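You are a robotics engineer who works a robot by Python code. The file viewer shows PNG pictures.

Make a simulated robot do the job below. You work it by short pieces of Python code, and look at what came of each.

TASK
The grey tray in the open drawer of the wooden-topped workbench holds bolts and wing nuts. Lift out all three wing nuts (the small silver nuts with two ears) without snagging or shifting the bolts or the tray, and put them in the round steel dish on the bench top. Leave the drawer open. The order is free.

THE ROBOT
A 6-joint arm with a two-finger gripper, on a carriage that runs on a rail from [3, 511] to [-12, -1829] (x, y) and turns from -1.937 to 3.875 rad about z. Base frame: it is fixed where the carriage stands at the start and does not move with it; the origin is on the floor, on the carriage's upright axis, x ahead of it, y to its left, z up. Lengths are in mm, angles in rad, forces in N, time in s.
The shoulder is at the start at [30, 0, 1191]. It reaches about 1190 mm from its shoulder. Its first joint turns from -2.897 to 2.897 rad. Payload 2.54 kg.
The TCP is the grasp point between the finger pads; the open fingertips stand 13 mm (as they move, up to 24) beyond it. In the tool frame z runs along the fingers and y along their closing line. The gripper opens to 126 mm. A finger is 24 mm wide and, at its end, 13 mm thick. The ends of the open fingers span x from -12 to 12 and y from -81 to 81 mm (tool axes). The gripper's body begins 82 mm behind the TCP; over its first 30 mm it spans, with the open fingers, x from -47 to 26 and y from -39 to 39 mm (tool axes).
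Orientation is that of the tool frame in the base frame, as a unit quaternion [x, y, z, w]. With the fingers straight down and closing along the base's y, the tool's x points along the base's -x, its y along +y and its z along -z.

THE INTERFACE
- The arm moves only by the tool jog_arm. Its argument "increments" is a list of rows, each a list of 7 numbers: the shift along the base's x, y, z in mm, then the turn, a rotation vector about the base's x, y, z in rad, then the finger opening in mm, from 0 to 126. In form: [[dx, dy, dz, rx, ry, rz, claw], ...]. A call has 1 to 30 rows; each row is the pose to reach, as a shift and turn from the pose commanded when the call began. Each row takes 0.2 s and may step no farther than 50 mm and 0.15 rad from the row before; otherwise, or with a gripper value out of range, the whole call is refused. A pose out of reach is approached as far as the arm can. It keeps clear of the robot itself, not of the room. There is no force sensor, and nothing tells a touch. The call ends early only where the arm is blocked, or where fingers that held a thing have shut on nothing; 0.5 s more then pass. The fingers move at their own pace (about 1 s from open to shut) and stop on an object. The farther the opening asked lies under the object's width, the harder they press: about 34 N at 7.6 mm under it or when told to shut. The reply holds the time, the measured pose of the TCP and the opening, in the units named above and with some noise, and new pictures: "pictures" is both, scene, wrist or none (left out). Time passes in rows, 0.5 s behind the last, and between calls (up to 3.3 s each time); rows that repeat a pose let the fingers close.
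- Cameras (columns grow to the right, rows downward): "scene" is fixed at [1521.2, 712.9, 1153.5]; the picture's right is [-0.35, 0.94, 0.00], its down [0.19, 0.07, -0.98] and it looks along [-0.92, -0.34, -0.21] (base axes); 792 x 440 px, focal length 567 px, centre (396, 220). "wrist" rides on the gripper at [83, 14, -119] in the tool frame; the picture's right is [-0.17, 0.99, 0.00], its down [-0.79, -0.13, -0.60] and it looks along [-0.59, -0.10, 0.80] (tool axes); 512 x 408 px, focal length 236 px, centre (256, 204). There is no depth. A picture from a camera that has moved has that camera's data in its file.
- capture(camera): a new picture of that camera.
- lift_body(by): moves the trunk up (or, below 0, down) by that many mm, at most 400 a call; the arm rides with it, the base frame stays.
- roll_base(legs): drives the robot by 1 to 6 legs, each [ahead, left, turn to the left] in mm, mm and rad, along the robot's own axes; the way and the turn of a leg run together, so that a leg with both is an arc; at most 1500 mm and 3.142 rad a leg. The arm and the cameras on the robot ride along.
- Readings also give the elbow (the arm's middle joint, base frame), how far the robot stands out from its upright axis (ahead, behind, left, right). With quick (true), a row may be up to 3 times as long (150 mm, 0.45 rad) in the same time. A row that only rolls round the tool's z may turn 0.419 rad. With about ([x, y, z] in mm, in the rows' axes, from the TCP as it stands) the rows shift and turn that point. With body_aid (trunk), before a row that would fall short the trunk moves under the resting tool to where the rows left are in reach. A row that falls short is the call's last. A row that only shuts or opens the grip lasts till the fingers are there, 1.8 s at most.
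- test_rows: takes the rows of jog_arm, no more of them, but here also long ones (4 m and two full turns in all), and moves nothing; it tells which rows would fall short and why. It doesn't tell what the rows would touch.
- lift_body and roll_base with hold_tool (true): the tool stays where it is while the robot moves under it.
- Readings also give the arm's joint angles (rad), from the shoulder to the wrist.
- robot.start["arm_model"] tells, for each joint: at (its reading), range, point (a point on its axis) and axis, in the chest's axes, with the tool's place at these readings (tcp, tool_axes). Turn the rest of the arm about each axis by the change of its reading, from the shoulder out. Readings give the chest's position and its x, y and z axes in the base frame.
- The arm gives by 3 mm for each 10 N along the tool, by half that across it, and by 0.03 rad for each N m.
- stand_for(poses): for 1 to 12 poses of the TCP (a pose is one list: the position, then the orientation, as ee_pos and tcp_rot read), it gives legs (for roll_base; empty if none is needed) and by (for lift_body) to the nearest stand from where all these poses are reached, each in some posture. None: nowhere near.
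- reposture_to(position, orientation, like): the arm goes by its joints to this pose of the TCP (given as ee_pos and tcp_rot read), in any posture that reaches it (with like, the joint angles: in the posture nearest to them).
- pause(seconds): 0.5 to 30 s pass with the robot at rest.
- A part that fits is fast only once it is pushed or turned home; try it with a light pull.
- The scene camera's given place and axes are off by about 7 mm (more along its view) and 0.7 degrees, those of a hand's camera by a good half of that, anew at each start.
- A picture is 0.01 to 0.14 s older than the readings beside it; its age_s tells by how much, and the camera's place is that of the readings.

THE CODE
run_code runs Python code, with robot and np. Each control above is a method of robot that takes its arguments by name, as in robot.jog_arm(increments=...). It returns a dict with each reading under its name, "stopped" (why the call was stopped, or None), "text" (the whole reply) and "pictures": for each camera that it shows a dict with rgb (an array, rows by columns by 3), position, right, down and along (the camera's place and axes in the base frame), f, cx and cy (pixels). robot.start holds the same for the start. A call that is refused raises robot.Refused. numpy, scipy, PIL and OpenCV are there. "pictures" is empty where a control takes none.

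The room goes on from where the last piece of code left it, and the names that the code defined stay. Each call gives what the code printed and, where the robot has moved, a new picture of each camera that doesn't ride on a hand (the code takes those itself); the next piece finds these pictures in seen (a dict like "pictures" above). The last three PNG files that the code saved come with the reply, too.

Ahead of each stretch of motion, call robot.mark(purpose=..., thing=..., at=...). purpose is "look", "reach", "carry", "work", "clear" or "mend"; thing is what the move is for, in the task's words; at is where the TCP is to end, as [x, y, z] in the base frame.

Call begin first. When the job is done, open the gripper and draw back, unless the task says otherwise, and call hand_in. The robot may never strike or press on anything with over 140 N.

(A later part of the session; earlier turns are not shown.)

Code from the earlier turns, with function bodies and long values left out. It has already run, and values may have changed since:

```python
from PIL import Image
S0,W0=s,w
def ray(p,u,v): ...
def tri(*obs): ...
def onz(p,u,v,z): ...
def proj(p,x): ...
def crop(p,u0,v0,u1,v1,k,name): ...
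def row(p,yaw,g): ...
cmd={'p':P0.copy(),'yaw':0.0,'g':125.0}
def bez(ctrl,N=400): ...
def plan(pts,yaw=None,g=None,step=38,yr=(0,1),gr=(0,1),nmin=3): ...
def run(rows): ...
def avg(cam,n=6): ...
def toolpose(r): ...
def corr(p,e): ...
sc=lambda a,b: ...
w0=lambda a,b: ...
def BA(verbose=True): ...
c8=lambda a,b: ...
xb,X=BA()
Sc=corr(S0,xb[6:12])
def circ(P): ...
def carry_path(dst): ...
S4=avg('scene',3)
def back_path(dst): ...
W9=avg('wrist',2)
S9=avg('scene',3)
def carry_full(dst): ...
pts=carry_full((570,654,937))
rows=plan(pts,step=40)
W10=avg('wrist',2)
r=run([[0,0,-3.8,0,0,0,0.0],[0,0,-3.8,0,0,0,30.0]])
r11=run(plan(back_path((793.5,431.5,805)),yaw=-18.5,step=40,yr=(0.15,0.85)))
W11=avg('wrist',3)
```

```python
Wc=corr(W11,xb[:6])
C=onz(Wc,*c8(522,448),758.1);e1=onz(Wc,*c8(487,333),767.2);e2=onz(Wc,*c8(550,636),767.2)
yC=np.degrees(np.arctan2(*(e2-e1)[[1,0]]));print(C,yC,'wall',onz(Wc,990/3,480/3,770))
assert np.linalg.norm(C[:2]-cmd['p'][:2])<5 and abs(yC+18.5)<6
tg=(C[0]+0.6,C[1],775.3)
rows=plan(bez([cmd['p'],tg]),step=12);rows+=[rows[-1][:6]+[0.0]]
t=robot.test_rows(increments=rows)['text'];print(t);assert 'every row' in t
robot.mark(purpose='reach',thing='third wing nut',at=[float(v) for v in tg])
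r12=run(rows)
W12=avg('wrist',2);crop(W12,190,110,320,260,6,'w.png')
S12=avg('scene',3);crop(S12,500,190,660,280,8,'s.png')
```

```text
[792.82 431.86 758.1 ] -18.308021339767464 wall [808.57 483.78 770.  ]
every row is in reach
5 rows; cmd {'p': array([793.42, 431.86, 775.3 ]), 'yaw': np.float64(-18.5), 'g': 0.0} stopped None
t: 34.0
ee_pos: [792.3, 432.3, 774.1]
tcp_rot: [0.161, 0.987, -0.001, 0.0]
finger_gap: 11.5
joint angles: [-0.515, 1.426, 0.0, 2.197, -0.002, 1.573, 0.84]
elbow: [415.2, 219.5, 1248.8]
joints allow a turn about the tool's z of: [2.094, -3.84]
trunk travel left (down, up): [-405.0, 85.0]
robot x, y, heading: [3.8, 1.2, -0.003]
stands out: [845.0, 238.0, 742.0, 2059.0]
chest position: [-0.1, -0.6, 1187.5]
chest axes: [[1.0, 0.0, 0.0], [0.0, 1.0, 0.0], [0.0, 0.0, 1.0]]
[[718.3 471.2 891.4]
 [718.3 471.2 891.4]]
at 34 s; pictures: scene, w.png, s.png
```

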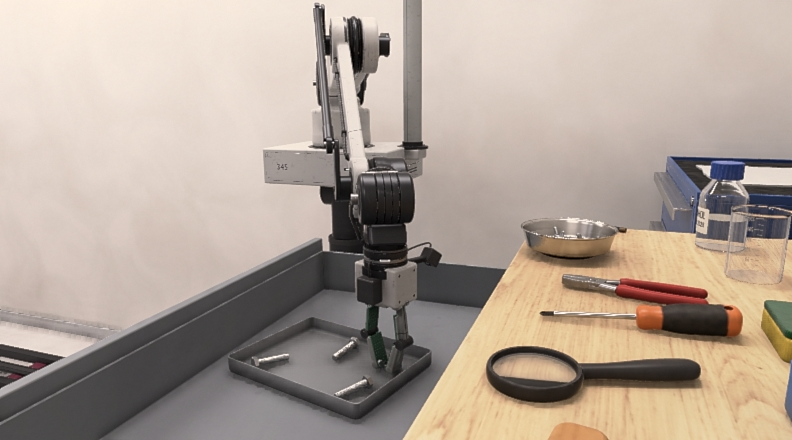

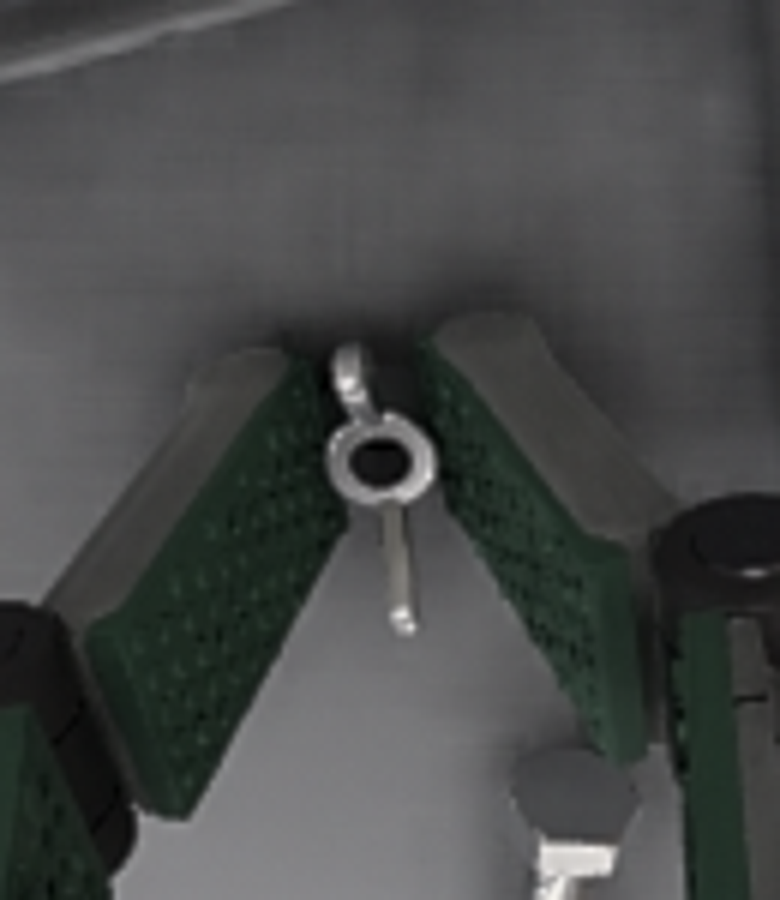

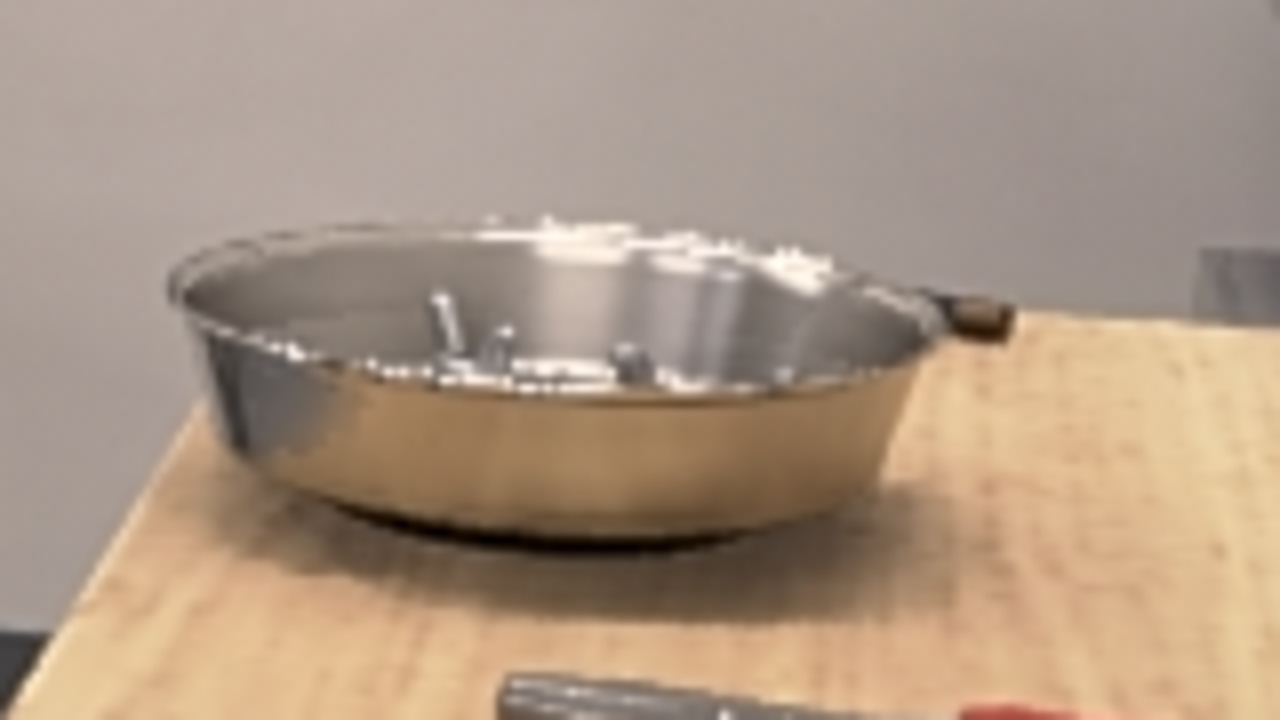

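```python
import cv2
a=S4['rgb'];b=S12['rgb']
Image.fromarray(np.vstack([a[305:430,220:450],b[305:430,220:450]])).resize((1150,1250),Image.BICUBIC).save('cmp.png')
def shift(a,b,u,v,h=9):
    ga=cv2.resize(cv2.cvtColor(a,cv2.COLOR_RGB2GRAY)[v-h:v+h,u-h:u+h],None,fx=8,fy=8,interpolation=cv2.INTER_CUBIC)
    gb=cv2.resize(cv2.cvtColor(b,cv2.COLOR_RGB2GRAY)[v-h-6:v+h+6,u-h-6:u+h+6],None,fx=8,fy=8,interpolation=cv2.INTER_CUBIC)
    m=cv2.matchTemplate(gb,ga,cv2.TM_CCOEFF_NORMED);_,q,_,l=cv2.minMaxLoc(m);return np.array(l)/8-6,q
feats={'corner left':(234,360,768),'corner far':(315,320,768),'corner near':(359,410,765),'corner right':(432,354,768),'b1 head':(258,362,756),'b1 tip':(288,358,754),'b2 head':(356,343,756),'b2 tip':(339,357,754),'b3 head':(371,383,756),'b3 tip':(341,395,754),'drawer':(321,245,850)}
def report(a,b):
    for n,(u,v,z) in feats.items():
        d,q=shift(a,b,u,v);print(n,d,round(q,2),onz(Sc,u+d[0],v+d[1],z)-onz(Sc,u,v,z))
report(a,b)
crop(W12,0,0,512,408,3,'w.png')
```

```text
corner left [-2.5  -0.62] 0.89 [-0.48 -4.76  0.  ]
corner far [-3.   -0.62] 0.99 [-0.77 -6.32  0.  ]
corner near [-3.25 -1.38] 0.98 [-1.56 -5.16  0.  ]
corner right [-3.25 -1.12] 0.95 [-2.04 -5.76  0.  ]
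b1 head [-2.88 -0.75] 0.96 [-0.67 -5.56  0.  ]
b1 tip [-2.5  -0.88] 0.97 [-1.34 -5.24  0.  ]
b2 head [-3.25 -0.75] 0.95 [-0.86 -6.21  0.  ]
b2 tip [-3.   -0.88] 0.96 [-1.18 -5.74  0.  ]
b3 head [-3.12 -1.  ] 0.91 [-1.16 -5.25  0.  ]
b3 tip [-3.   -1.12] 0.97 [-1.32 -5.14  0.  ]
drawer [ 0.   -0.12] 1.0 [-0.9  -0.46  0.  ]
at 34 s; pictures: cmp.png, w.png
```

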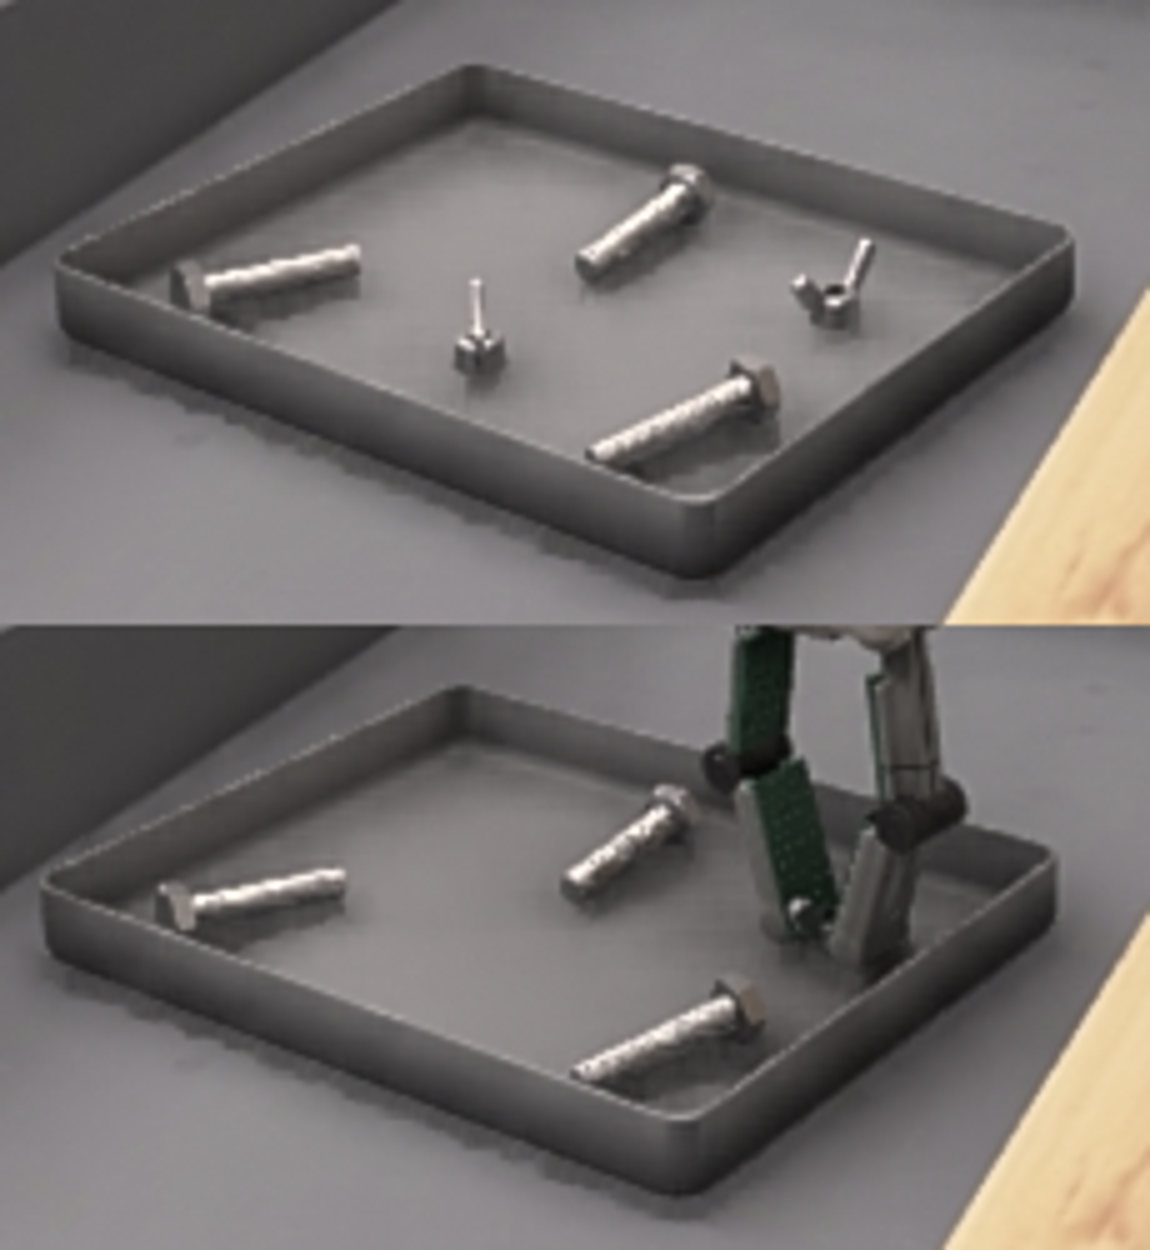

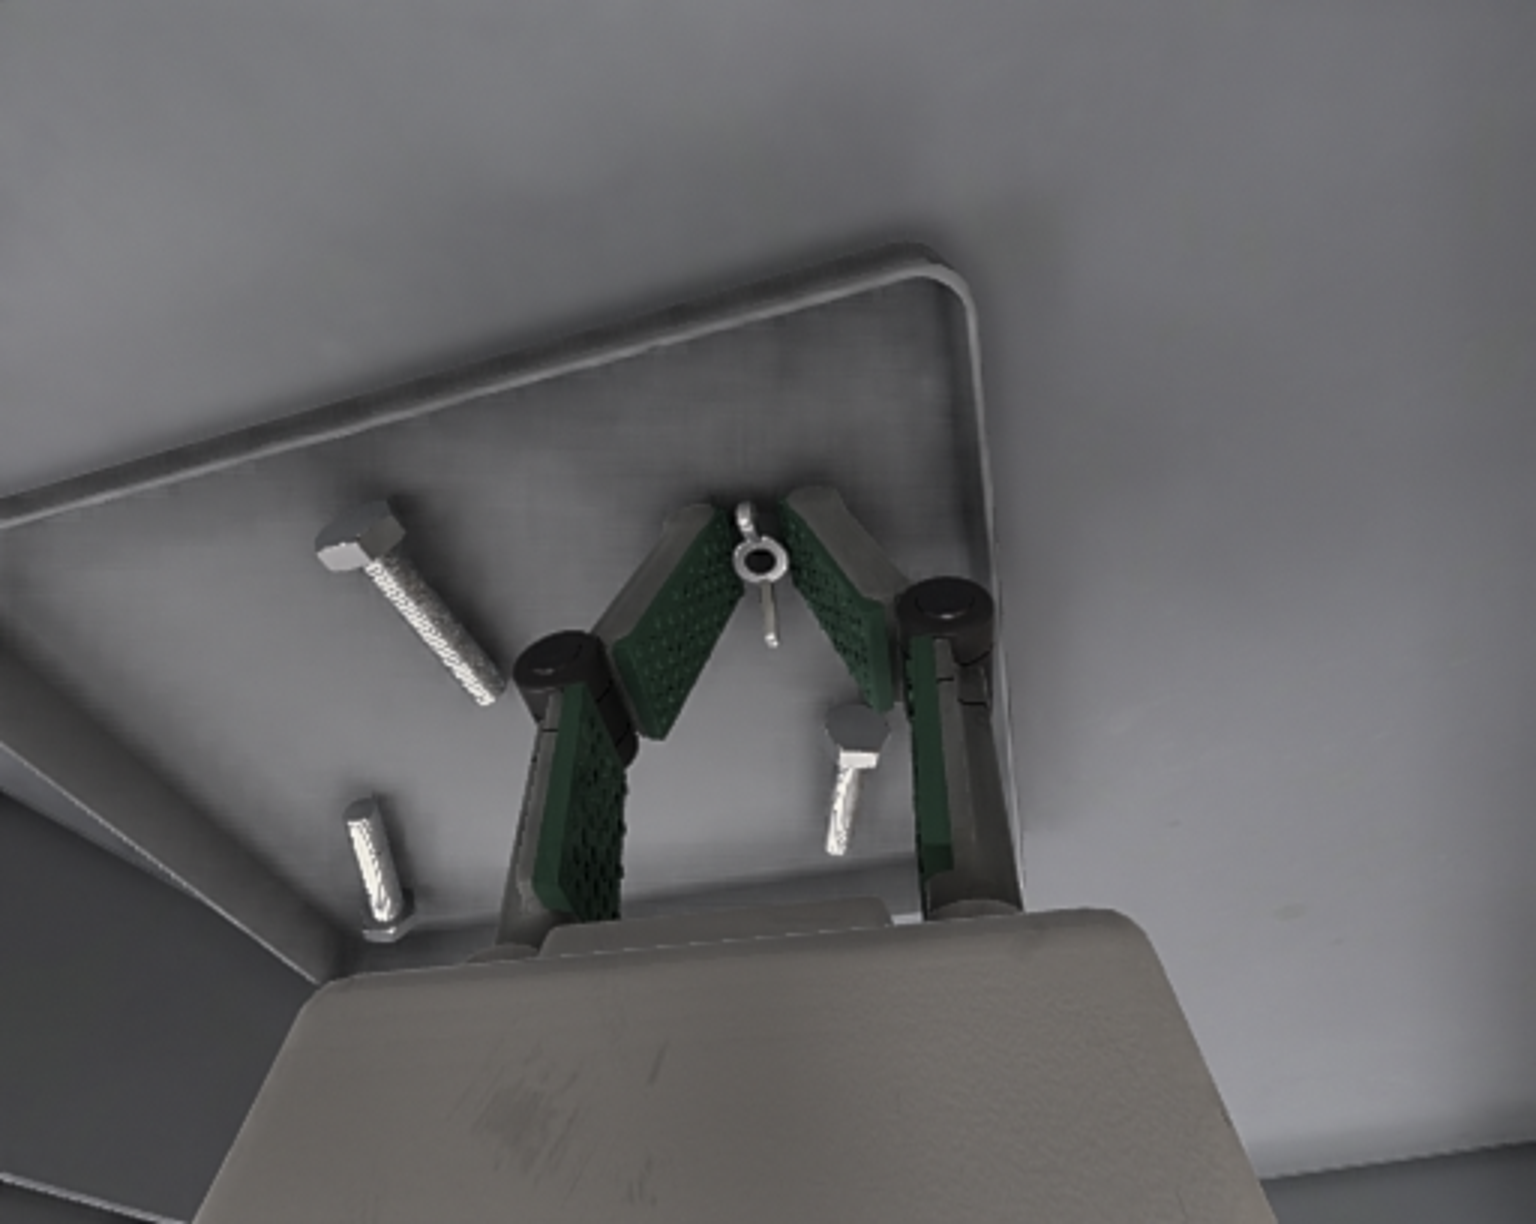

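```python
Wc=corr(W12,xb[:6]);p,R=toolpose(r12)
g=W12['rgb'].mean(2)
for v in (115,140,165,185):
    seg=g[v,318:340];print(v,seg.astype(int))
n=np.array([np.cos(np.radians(75.5)),np.sin(np.radians(75.5)),0]);tt=np.array([n[1],-n[0],0])
for nm,px,z in [('rim1',(977/3,345/3),770),('rim2',(993/3,555/3),770),('b3 head L',(826/3,722/3),757),('b3 head R',(890/3,730/3),757),('b3 top',(858/3,752/3),765),('nut',(761/3,561/3),758.1)]:
    q=onz(Wc,*px,z);print(nm,q,'n',round((q-p)@n,1),'t',round((q-p)@tt,1))
print('centre t',(np.array([813,349.5,0])-p)@tt)
Wd=corr(W11,xb[:6]);print(tri((Wd,962/3,238/3),(Sc,*sc(1283,312))))
report(S0['rgb'],r11['pictures']['scene']['rgb'])
```

```text
115 [ 57  61  65  65  68 102 120 113  94  77  78  81  82  84  85  86  89  92
  94  94  96  97]
140 [ 49  51  52  54  56  56  61  72 103 104  82  79  81  81  83  84  86  89
  90  92  94  95]
165 [ 49  47  44  41  40  41  43  43  42  49  90 108 102  80  80  82  84  86
  88  90  93  94]
185 [76 73 69 67 61 52 47 49 49 48 47 57 80 81 81 83 84 86 87 88 91 93]
rim1 [766.01 488.7  770.  ] n 48.0 t -39.6
rim2 [807.78 477.99 770.  ] n 48.1 t 3.5
b3 head L [847.11 421.94 757.  ] n 3.7 t 55.7
b3 head R [858.27 435.97 757.  ] n 20.1 t 63.0
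b3 top [853.67 427.59 765.  ] n 10.8 t 60.6
nut [792.9  431.85 758.1 ] n -0.3 t 0.7
centre t 40.77212049153463
(array([756.52, 494.87, 770.06]), [0.2, 0.2])
corner left [0. 0.] 0.99 [0. 0. 0.]
corner far [-0.25  0.  ] 1.0 [ 0.15 -0.41  0.  ]
corner near [0.   0.12] 0.98 [0.27 0.12 0.  ]
corner right [0.12 0.  ] 0.99 [-0.06  0.18  0.  ]
b1 head [0. 0.] 0.99 [0. 0. 0.]
b1 tip [0. 0.] 1.0 [0. 0. 0.]
b2 head [0. 0.] 0.98 [0. 0. 0.]
b2 tip [-0.12  0.  ] 0.98 [ 0.07 -0.18  0.  ]
b3 head [0.12 0.  ] 0.95 [-0.06  0.17  0.  ]
b3 tip [-0.12  0.  ] 0.99 [ 0.06 -0.16  0.  ]
drawer [ 0.   -0.12] 1.0 [-0.9  -0.46  0.  ]
at 34 s; pictures: none, as the robot has not moved
```

```python
p0=cmd['p'].copy();up=np.array([0,0,9.0])
end=p0+up+28*tt+25*n
robot.mark(purpose='mend',thing='grey tray, back to its place',at=[float(v) for v in end+5*n])
rows=plan(bez([p0,p0+up*1.3,p0+up+28*tt+8*n,end]),yaw=-12.5,step=11,yr=(0.2,0.8))
r13=run(rows)
S13=avg('scene',3);report(S0['rgb'],S13['rgb'])
W13=avg('wrist',2);crop(W13,0,0,512,408,3,'w.png');crop(S13,330,310,450,420,8,'s.png')
```

```text
6 rows; cmd {'p': array([826.79, 449.05, 784.3 ]), 'yaw': np.float64(-12.5), 'g': 0.0} stopped None
t: 35.2
ee_pos: [814.6, 437.6, 783.7]
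tcp_rot: [0.127, 0.992, 0.0, 0.001]
finger_gap: 11.5
joint angles: [-0.51, 1.466, 0.0, 2.117, -0.003, 1.569, 0.763]
elbow: [418.8, 219.2, 1233.8]
out of reach, approached as far as the arm can: row 4 (row 4: joint 2 at its end (1 is at the shoulder); short by 6.0 mm and 0.017 rad)
joints allow a turn about the tool's z of: [2.094, -3.665]
trunk travel left (down, up): [-405.0, 85.0]
robot x, y, heading: [3.8, 1.2, -0.003]
stands out: [865.0, 238.0, 742.0, 2059.0]
chest position: [-0.1, -0.5, 1187.5]
chest axes: [[1.0, 0.0, 0.0], [0.0, 1.0, 0.0], [0.0, 0.0, 1.0]]
corner left [-2.38 -0.62] 0.88 [-0.54 -4.59  0.  ]
corner far [-3.12 -0.62] 0.99 [-0.7  -6.52  0.  ]
corner near [-3.38 -1.25] 0.96 [-1.24 -5.19  0.  ]
corner right [-3.38 -1.12] 0.97 [-1.97 -5.94  0.  ]
b1 head [-2.75 -0.88] 0.96 [-1.09 -5.61  0.  ]
b1 tip [-2.62 -0.88] 0.97 [-1.27 -5.42  0.  ]
b2 head [-3.12 -0.88] 0.94 [-1.37 -6.21  0.  ]
b2 tip [-3.12 -0.88] 0.97 [-1.11 -5.92  0.  ]
b3 head [-3.38 -0.88] 0.82 [-0.71 -5.45  0.  ]
b3 tip [-3.   -1.25] 0.96 [-1.62 -5.29  0.  ]
drawer [ 0.   -0.12] 0.99 [-0.9  -0.46  0.  ]
[[737.  471.6 901.3]
 [737.  471.6 901.3]]
at 35 s; pictures: scene, w.png, s.png
```

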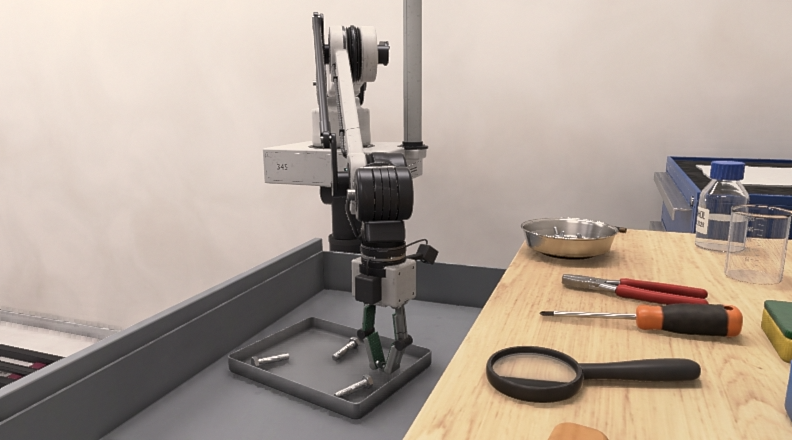

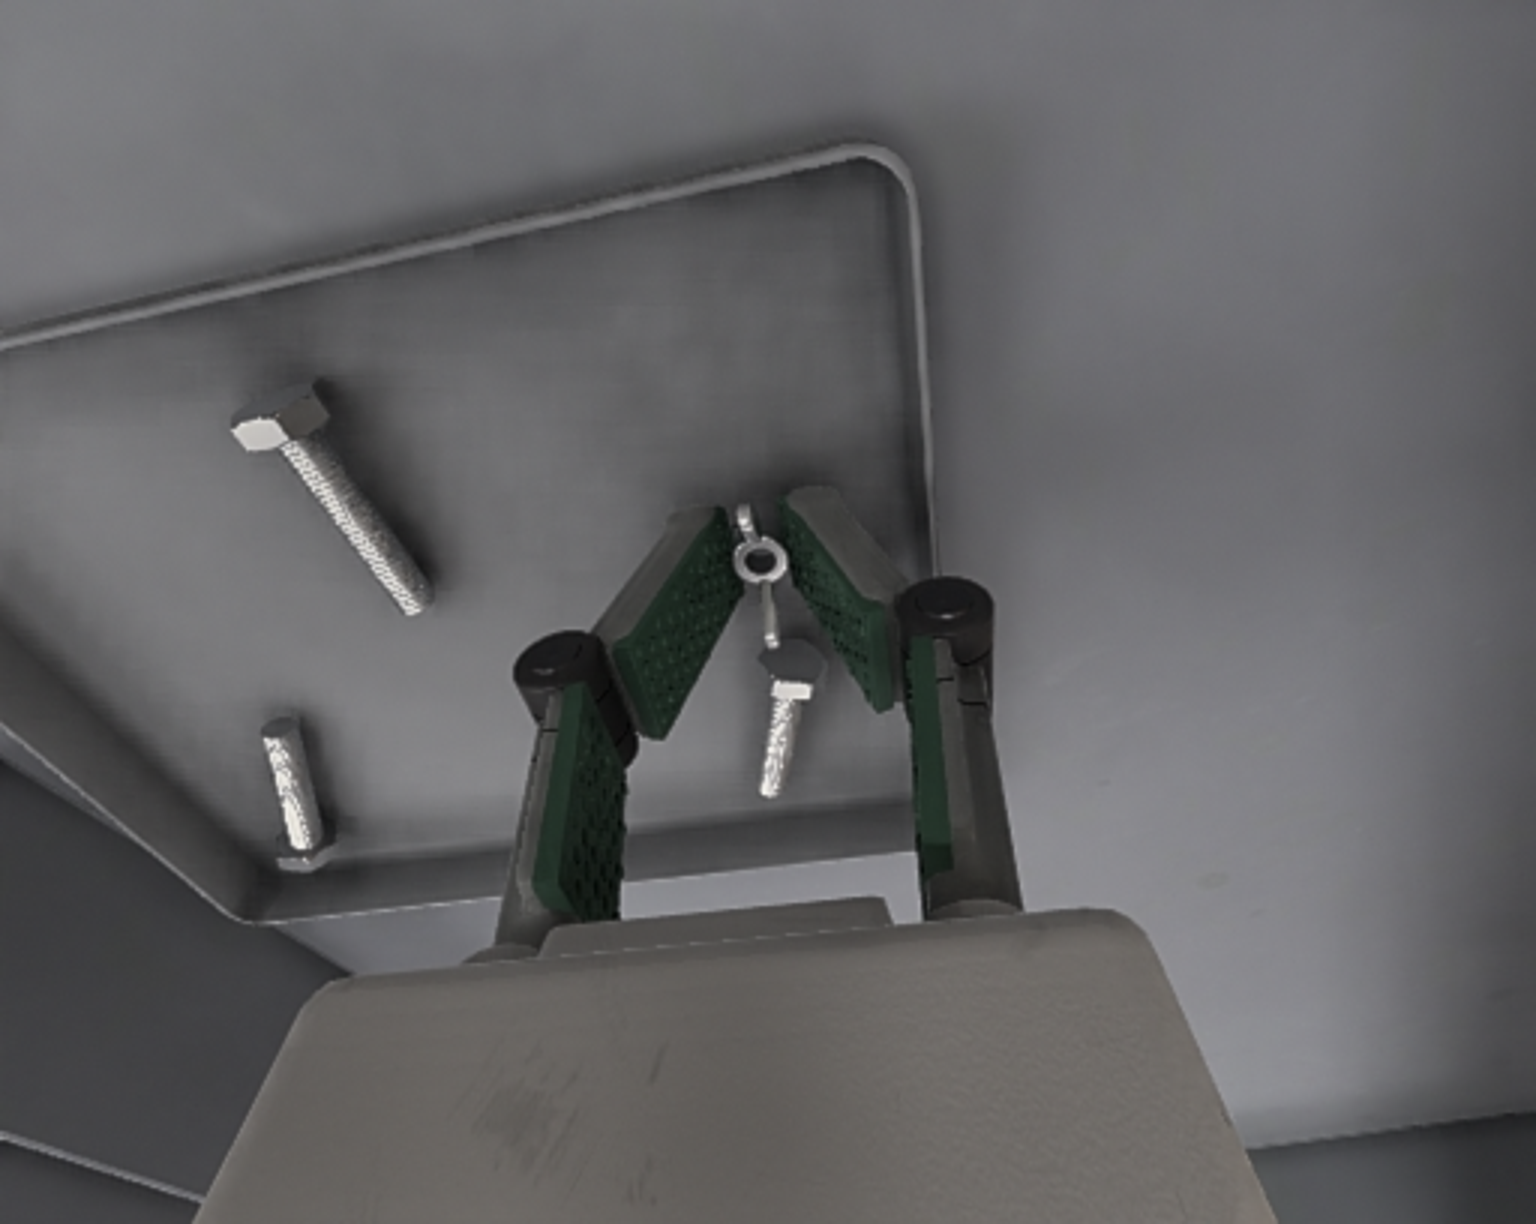

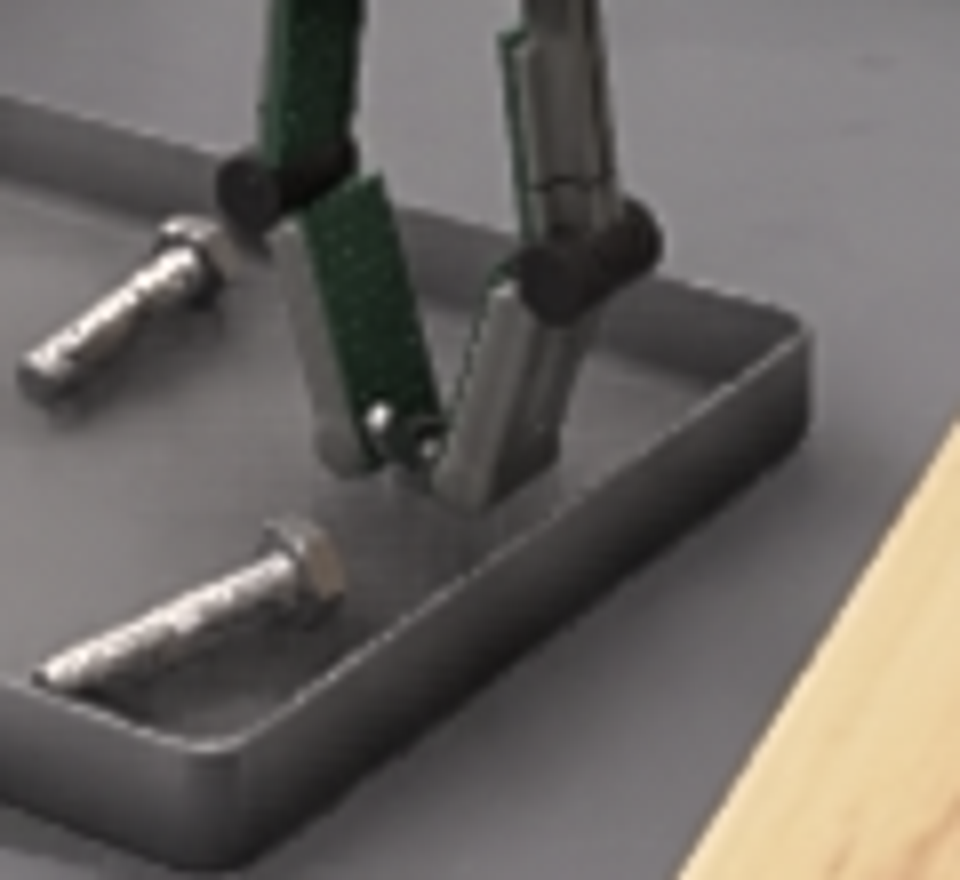

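```python
r14=robot.lift_body(by=-55,hold_tool=True);print(r14['text'])
S14=avg('scene',3);report(S0['rgb'],S14['rgb'])
W14=avg('wrist',2);crop(W14,0,0,512,408,3,'w.png')
```

```text
t: 36.9
ee_pos: [815.3, 435.8, 783.9]
tcp_rot: [0.126, 0.992, 0.0, 0.002]
finger_gap: 11.5
joint angles: [-0.51, 1.367, 0.0, 2.086, -0.003, 1.567, 0.763]
elbow: [409.7, 211.1, 1223.7]
trunk travel left (down, up): [-350.0, 140.0]
robot x, y, heading: [3.8, 1.2, -0.003]
stands out: [865.0, 237.0, 742.0, 2059.0]
chest position: [-0.3, 1.0, 1132.1]
chest axes: [[1.0, 0.0, 0.0], [0.0, 1.0, 0.0], [0.0, 0.0, 1.0]]
corner left [-2.38 -0.62] 0.88 [-0.54 -4.59  0.  ]
corner far [-3.12 -0.62] 0.99 [-0.7  -6.52  0.  ]
corner near [-3.38 -1.25] 0.96 [-1.24 -5.19  0.  ]
corner right [-3.38 -1.12] 0.97 [-1.97 -5.94  0.  ]
b1 head [-2.75 -0.88] 0.96 [-1.09 -5.61  0.  ]
b1 tip [-2.62 -0.88] 0.97 [-1.27 -5.42  0.  ]
b2 head [-3.12 -0.88] 0.94 [-1.37 -6.21  0.  ]
b2 tip [-3.12 -0.88] 0.97 [-1.11 -5.92  0.  ]
b3 head [-3.25 -1.  ] 0.82 [-1.1  -5.42  0.  ]
b3 tip [-3.   -1.25] 0.96 [-1.62 -5.29  0.  ]
drawer [-0.12 -0.12] 0.93 [-0.81 -0.71  0.  ]
[[736.3 471.2 901.8]
 [736.3 471.2 901.8]]
at 37 s; pictures: scene, w.png
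```

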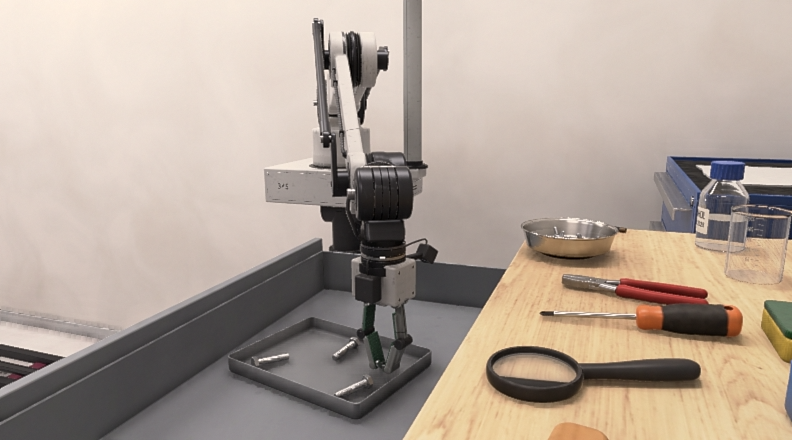

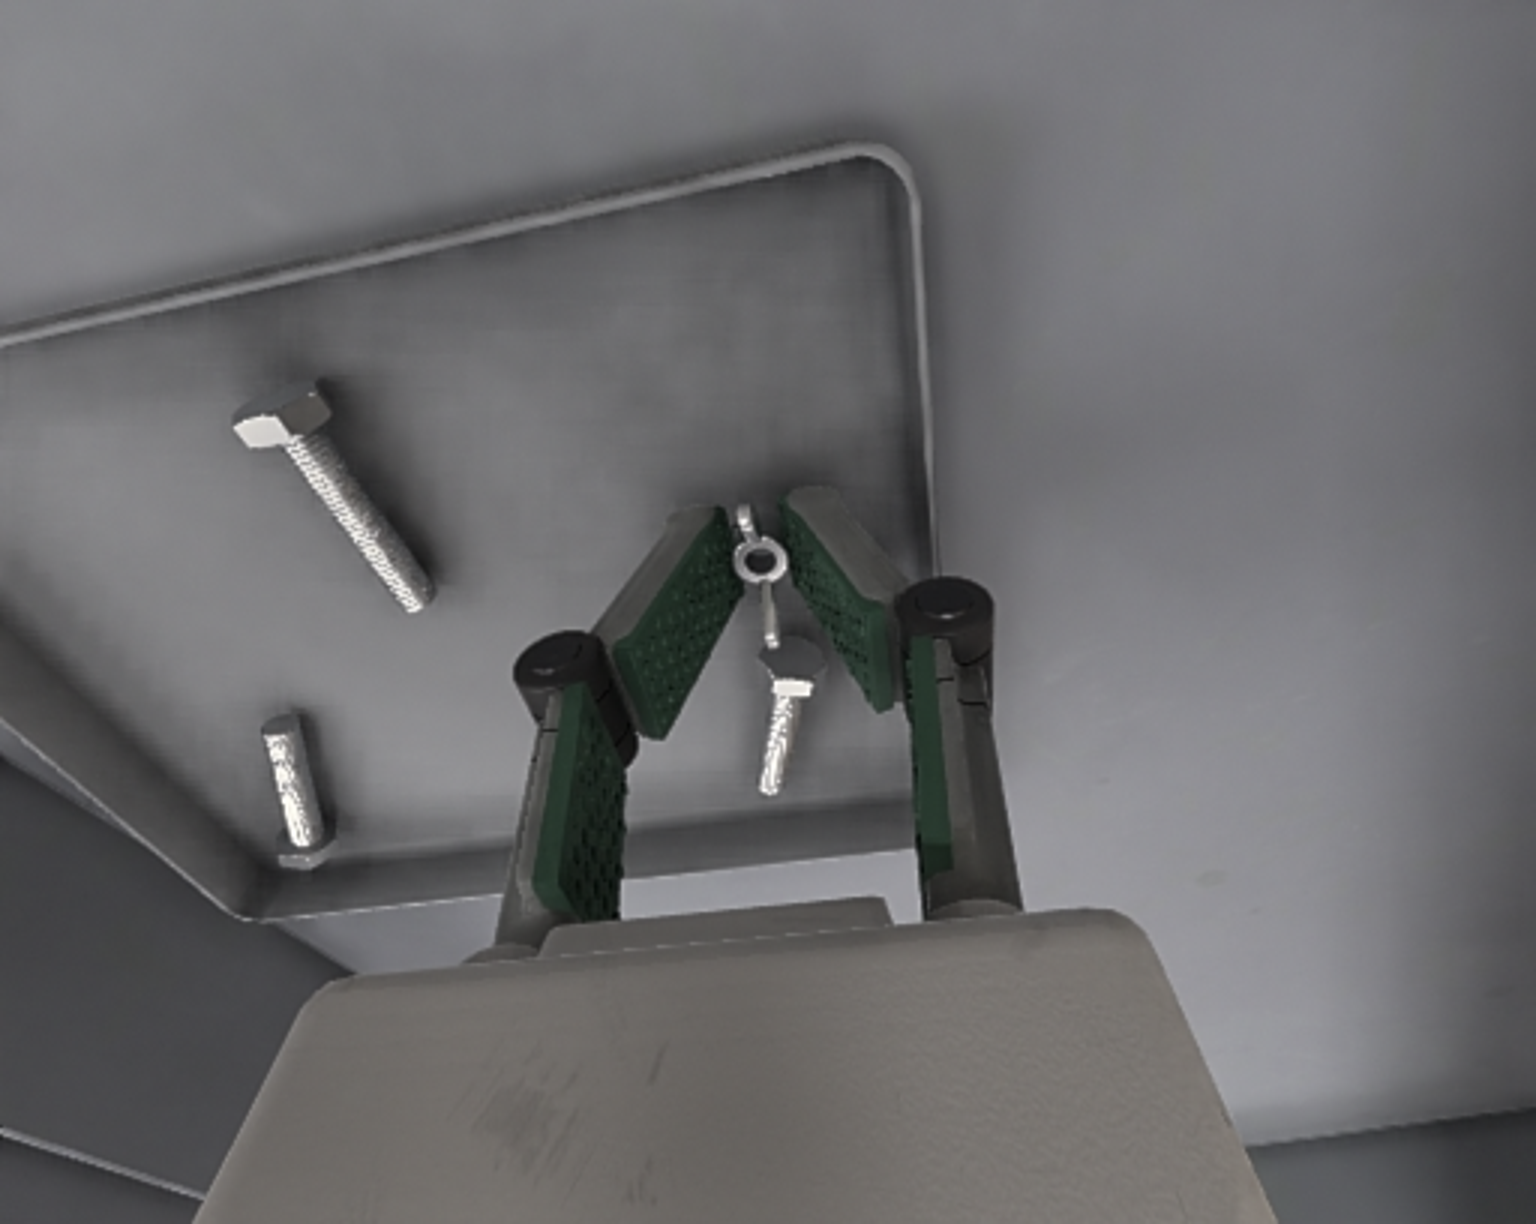

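```python
cmd['p']=np.array([815,436.7,783.8]);cmd['yaw']=-14.5
end=cmd['p']+15*n+6.5*tt
rows=plan(bez([cmd['p'],cmd['p']+6.5*tt+5*n,end]),yaw=-12.5,step=6)
t=robot.test_rows(increments=rows+[[*map(float,30*n+7*tt),0,0,0.035,0]])['text'];print(t);assert 'every row' in t
r15=run(rows)
S15=avg('scene',3);report(S0['rgb'],S15['rgb'])
W15=avg('wrist',2);crop(W15,220,130,350,260,8,'w.png')
```

```text
every row is in reach
4 rows; cmd {'p': array([825.05, 449.59, 783.8 ]), 'yaw': np.float64(-12.5), 'g': 0.0} stopped None
t: 38.0
ee_pos: [823.5, 450.3, 783.6]
tcp_rot: [0.11, 0.994, 0.0, 0.005]
finger_gap: 11.5
joint angles: [-0.517, 1.41, 0.0, 2.033, -0.003, 1.564, 0.737]
elbow: [415.2, 218.8, 1201.2]
joints allow a turn about the tool's z of: [2.269, -3.665]
trunk travel left (down, up): [-350.0, 140.0]
robot x, y, heading: [3.8, 1.2, -0.003]
stands out: [874.0, 238.0, 742.0, 2059.0]
chest position: [-0.3, 1.0, 1132.0]
chest axes: [[1.0, 0.0, 0.0], [0.0, 1.0, 0.0], [0.0, 0.0, 1.0]]
corner left [-2.38 -0.62] 0.88 [-0.54 -4.59  0.  ]
corner far [-3.   -0.62] 0.99 [-0.77 -6.32  0.  ]
corner near [-3.38 -1.25] 0.96 [-1.24 -5.19  0.  ]
corner right [-3.38 -1.25] 0.98 [-2.39 -6.06  0.  ]
b1 head [-2.88 -0.88] 0.96 [-1.03 -5.8   0.  ]
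b1 tip [-2.75 -0.88] 0.97 [-1.21 -5.6   0.  ]
b2 head [-3.12 -0.88] 0.96 [-1.37 -6.21  0.  ]
b2 tip [-3.12 -1.  ] 0.96 [-1.51 -6.11  0.  ]
b3 head [-3.25 -1.  ] 0.86 [-1.1  -5.42  0.  ]
b3 tip [-3.   -1.25] 0.96 [-1.62 -5.29  0.  ]
drawer [-0.12 -0.12] 0.93 [-0.81 -0.71  0.  ]
[[744.5 481.9 901.9]
 [744.5 481.9 901.9]]
at 38 s; pictures: scene, w.png
```

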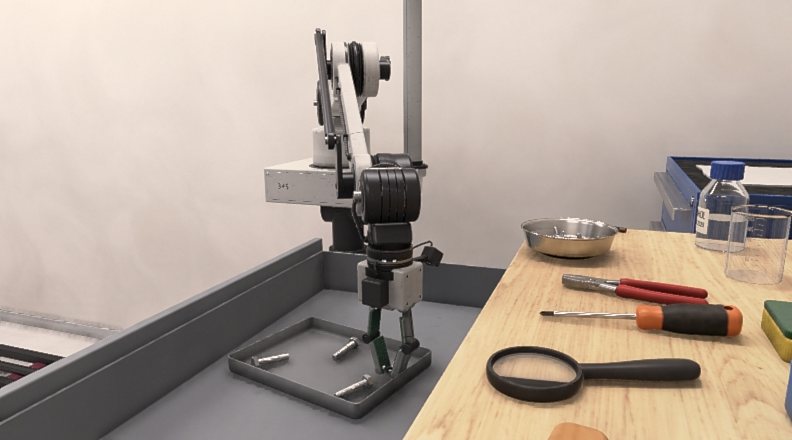

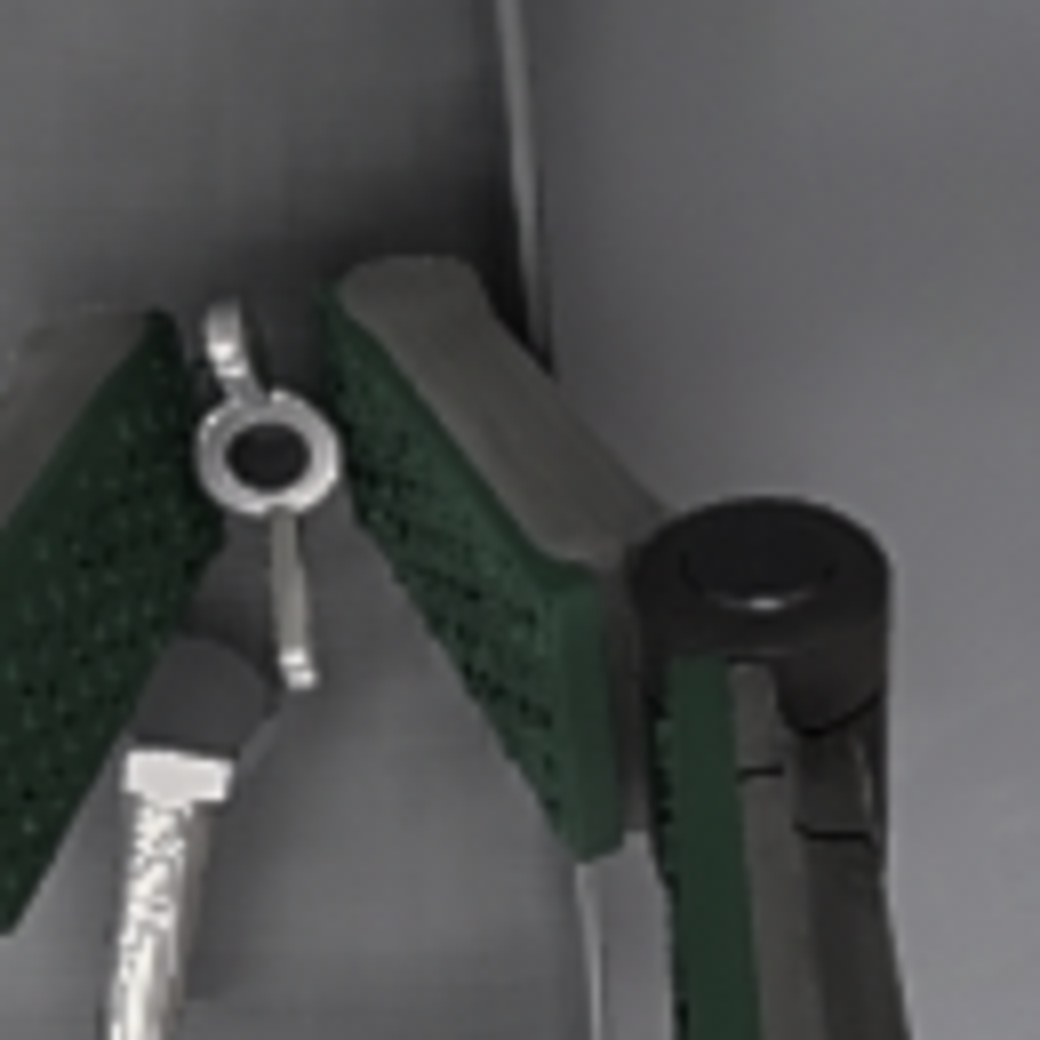

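```python
r16=run(plan(bez([cmd['p'],cmd['p']+7.7*n]),step=4))
S16=avg('scene',3);report(S0['rgb'],S16['rgb'])
W16=avg('wrist',2);crop(W16,220,130,350,260,8,'w.png')
```

```text
3 rows; cmd {'p': array([826.98, 457.05, 783.8 ]), 'yaw': np.float64(-12.5), 'g': 0.0} stopped None
t: 39.0
ee_pos: [825.4, 458.0, 783.5]
tcp_rot: [0.109, 0.994, 0.0, 0.005]
finger_gap: 11.5
joint angles: [-0.522, 1.428, 0.0, 2.011, -0.005, 1.562, 0.74]
elbow: [412.5, 220.5, 1195.2]
joints allow a turn about the tool's z of: [2.269, -3.665]
trunk travel left (down, up): [-350.0, 140.0]
robot x, y, heading: [3.8, 1.2, -0.003]
stands out: [876.0, 238.0, 742.0, 2059.0]
chest position: [-0.3, 1.0, 1132.0]
chest axes: [[1.0, 0.0, 0.0], [0.0, 1.0, 0.0], [0.0, 0.0, 1.0]]
corner left [0.5 0. ] 0.96 [-0.25  0.7   0.  ]
corner far [0.5  0.12] 0.99 [0.21 1.09 0.  ]
corner near [0.25 0.25] 0.97 [0.43 0.53 0.  ]
corner right [0.5 0. ] 0.97 [-0.25  0.71  0.  ]
b1 head [0.25 0.  ] 0.96 [-0.13  0.36  0.  ]
b1 tip [0.25 0.  ] 0.96 [-0.13  0.37  0.  ]
b2 head [0.25 0.  ] 0.97 [-0.14  0.39  0.  ]
b2 tip [0.12 0.  ] 0.97 [-0.07  0.18  0.  ]
b3 head [0.12 0.12] 0.92 [0.27 0.3  0.  ]
b3 tip [-0.12  0.  ] 0.98 [ 0.06 -0.16  0.  ]
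drawer [-0.12 -0.12] 0.93 [-0.81 -0.71  0.  ]
[[746.  489.4 901.8]
 [746.  489.4 901.8]]
at 39 s; pictures: scene, w.png
```

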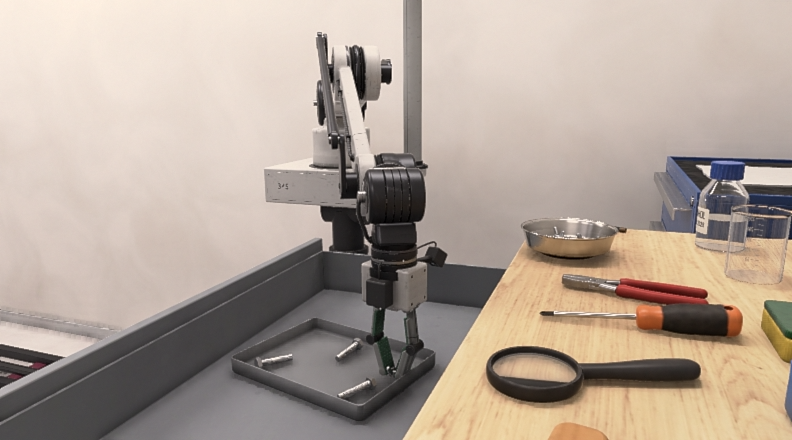

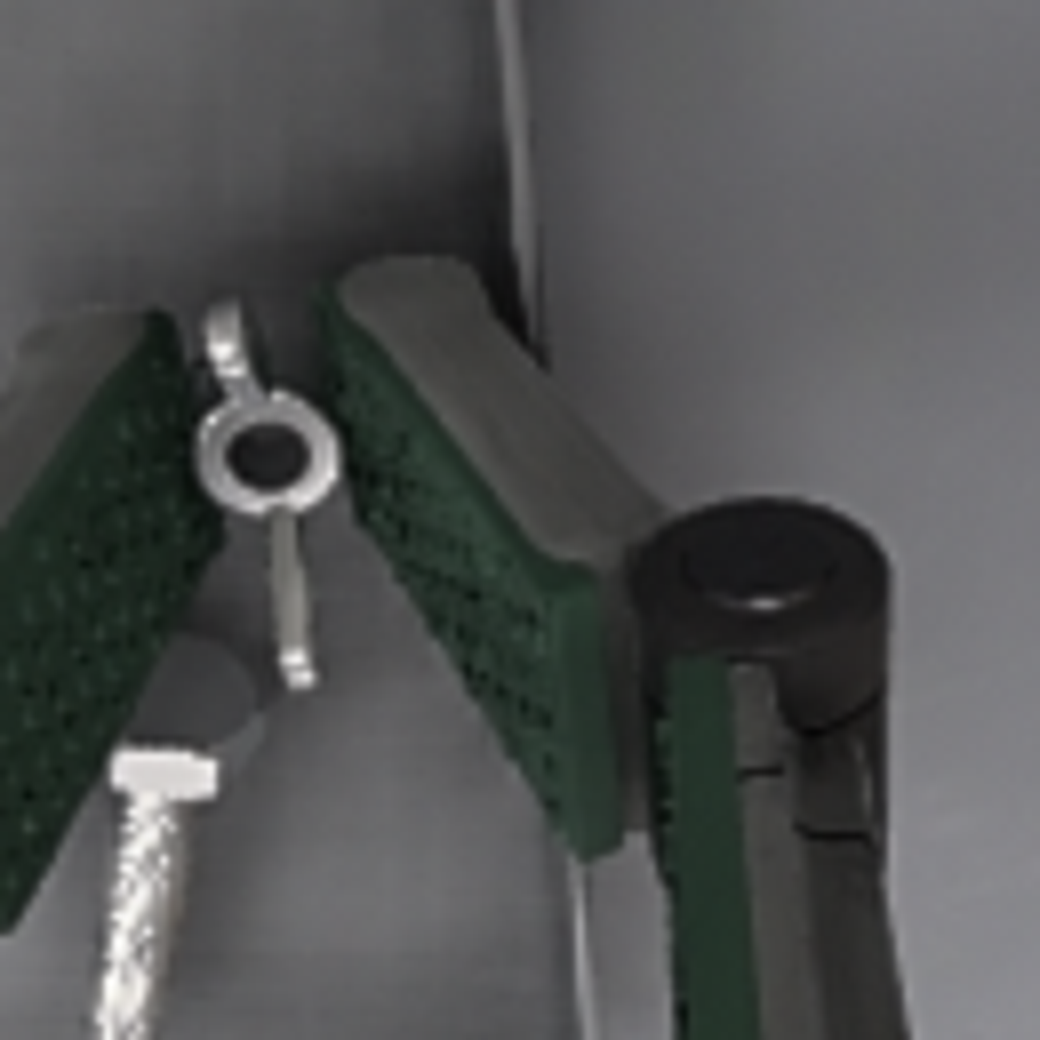

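```python
cmd['p']=np.array([826,457.6,783.5])
p=cmd['p'];d=np.array([623,657,936.0])
pts=bez([p,p+[0,0,100]-22*n,p+[0,0,280],(d[0],d[1],1070),(d[0],d[1],1010),(d[0],d[1],970),d]);print(pts[::20])
rows=plan(pts,step=38);t=robot.test_rows(increments=rows)['text'];print(t);assert 'every row' in t
robot.mark(purpose='carry',thing='third wing nut to the steel dish',at=[623,657,934])
r17=run(rows)
W17=avg('wrist',2);crop(W17,0,0,512,408,3,'w.png')
```

```text
[[ 826.    457.6   783.5 ]
 [ 824.26  453.09  815.99]
 [ 820.81  453.23  851.13]
 [ 814.13  458.59  886.21]
 [ 803.64  469.07  919.19]
 [ 789.45  484.01  948.59]
 [ 772.15  502.44  973.41]
 [ 752.66  523.16  993.12]
 [ 732.05  544.93 1007.51]
 [ 711.42  566.54 1016.71]
 [ 691.79  586.95 1021.04]
 [ 674.03  605.27 1021.03]
 [ 658.76  620.91 1017.32]
 [ 646.37  633.51 1010.63]
 [ 636.97  643.01 1001.69]
 [ 630.41  649.61  991.24]
 [ 626.31  653.71  979.94]
 [ 624.13  655.88  968.35]
 [ 623.24  656.77  956.93]
 [ 623.01  656.99  945.94]]
every row is in reach
19 rows; cmd {'p': array([623., 657., 936.]), 'yaw': np.float64(-12.5), 'g': 0.0} stopped None
t: 43.1
ee_pos: [622.5, 657.4, 936.7]
tcp_rot: [0.109, 0.994, -0.002, 0.001]
finger_gap: 11.5
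joint angles: [-0.838, 1.117, 0.0, 1.957, -0.003, 1.571, 1.056]
elbow: [298.6, 295.9, 1327.6]
joints allow a turn about the tool's z of: [1.92, -4.014]
trunk travel left (down, up): [-350.0, 140.0]
robot x, y, heading: [3.8, 1.2, -0.003]
stands out: [676.0, 238.0, 742.0, 2059.0]
chest position: [-0.3, 1.0, 1132.1]
chest axes: [[1.0, 0.0, 0.0], [0.0, 1.0, 0.0], [0.0, 0.0, 1.0]]
[[ 543.2  688.8 1055.7]
 [ 543.2  688.8 1055.7]]
at 43 s; pictures: scene, w.png
```

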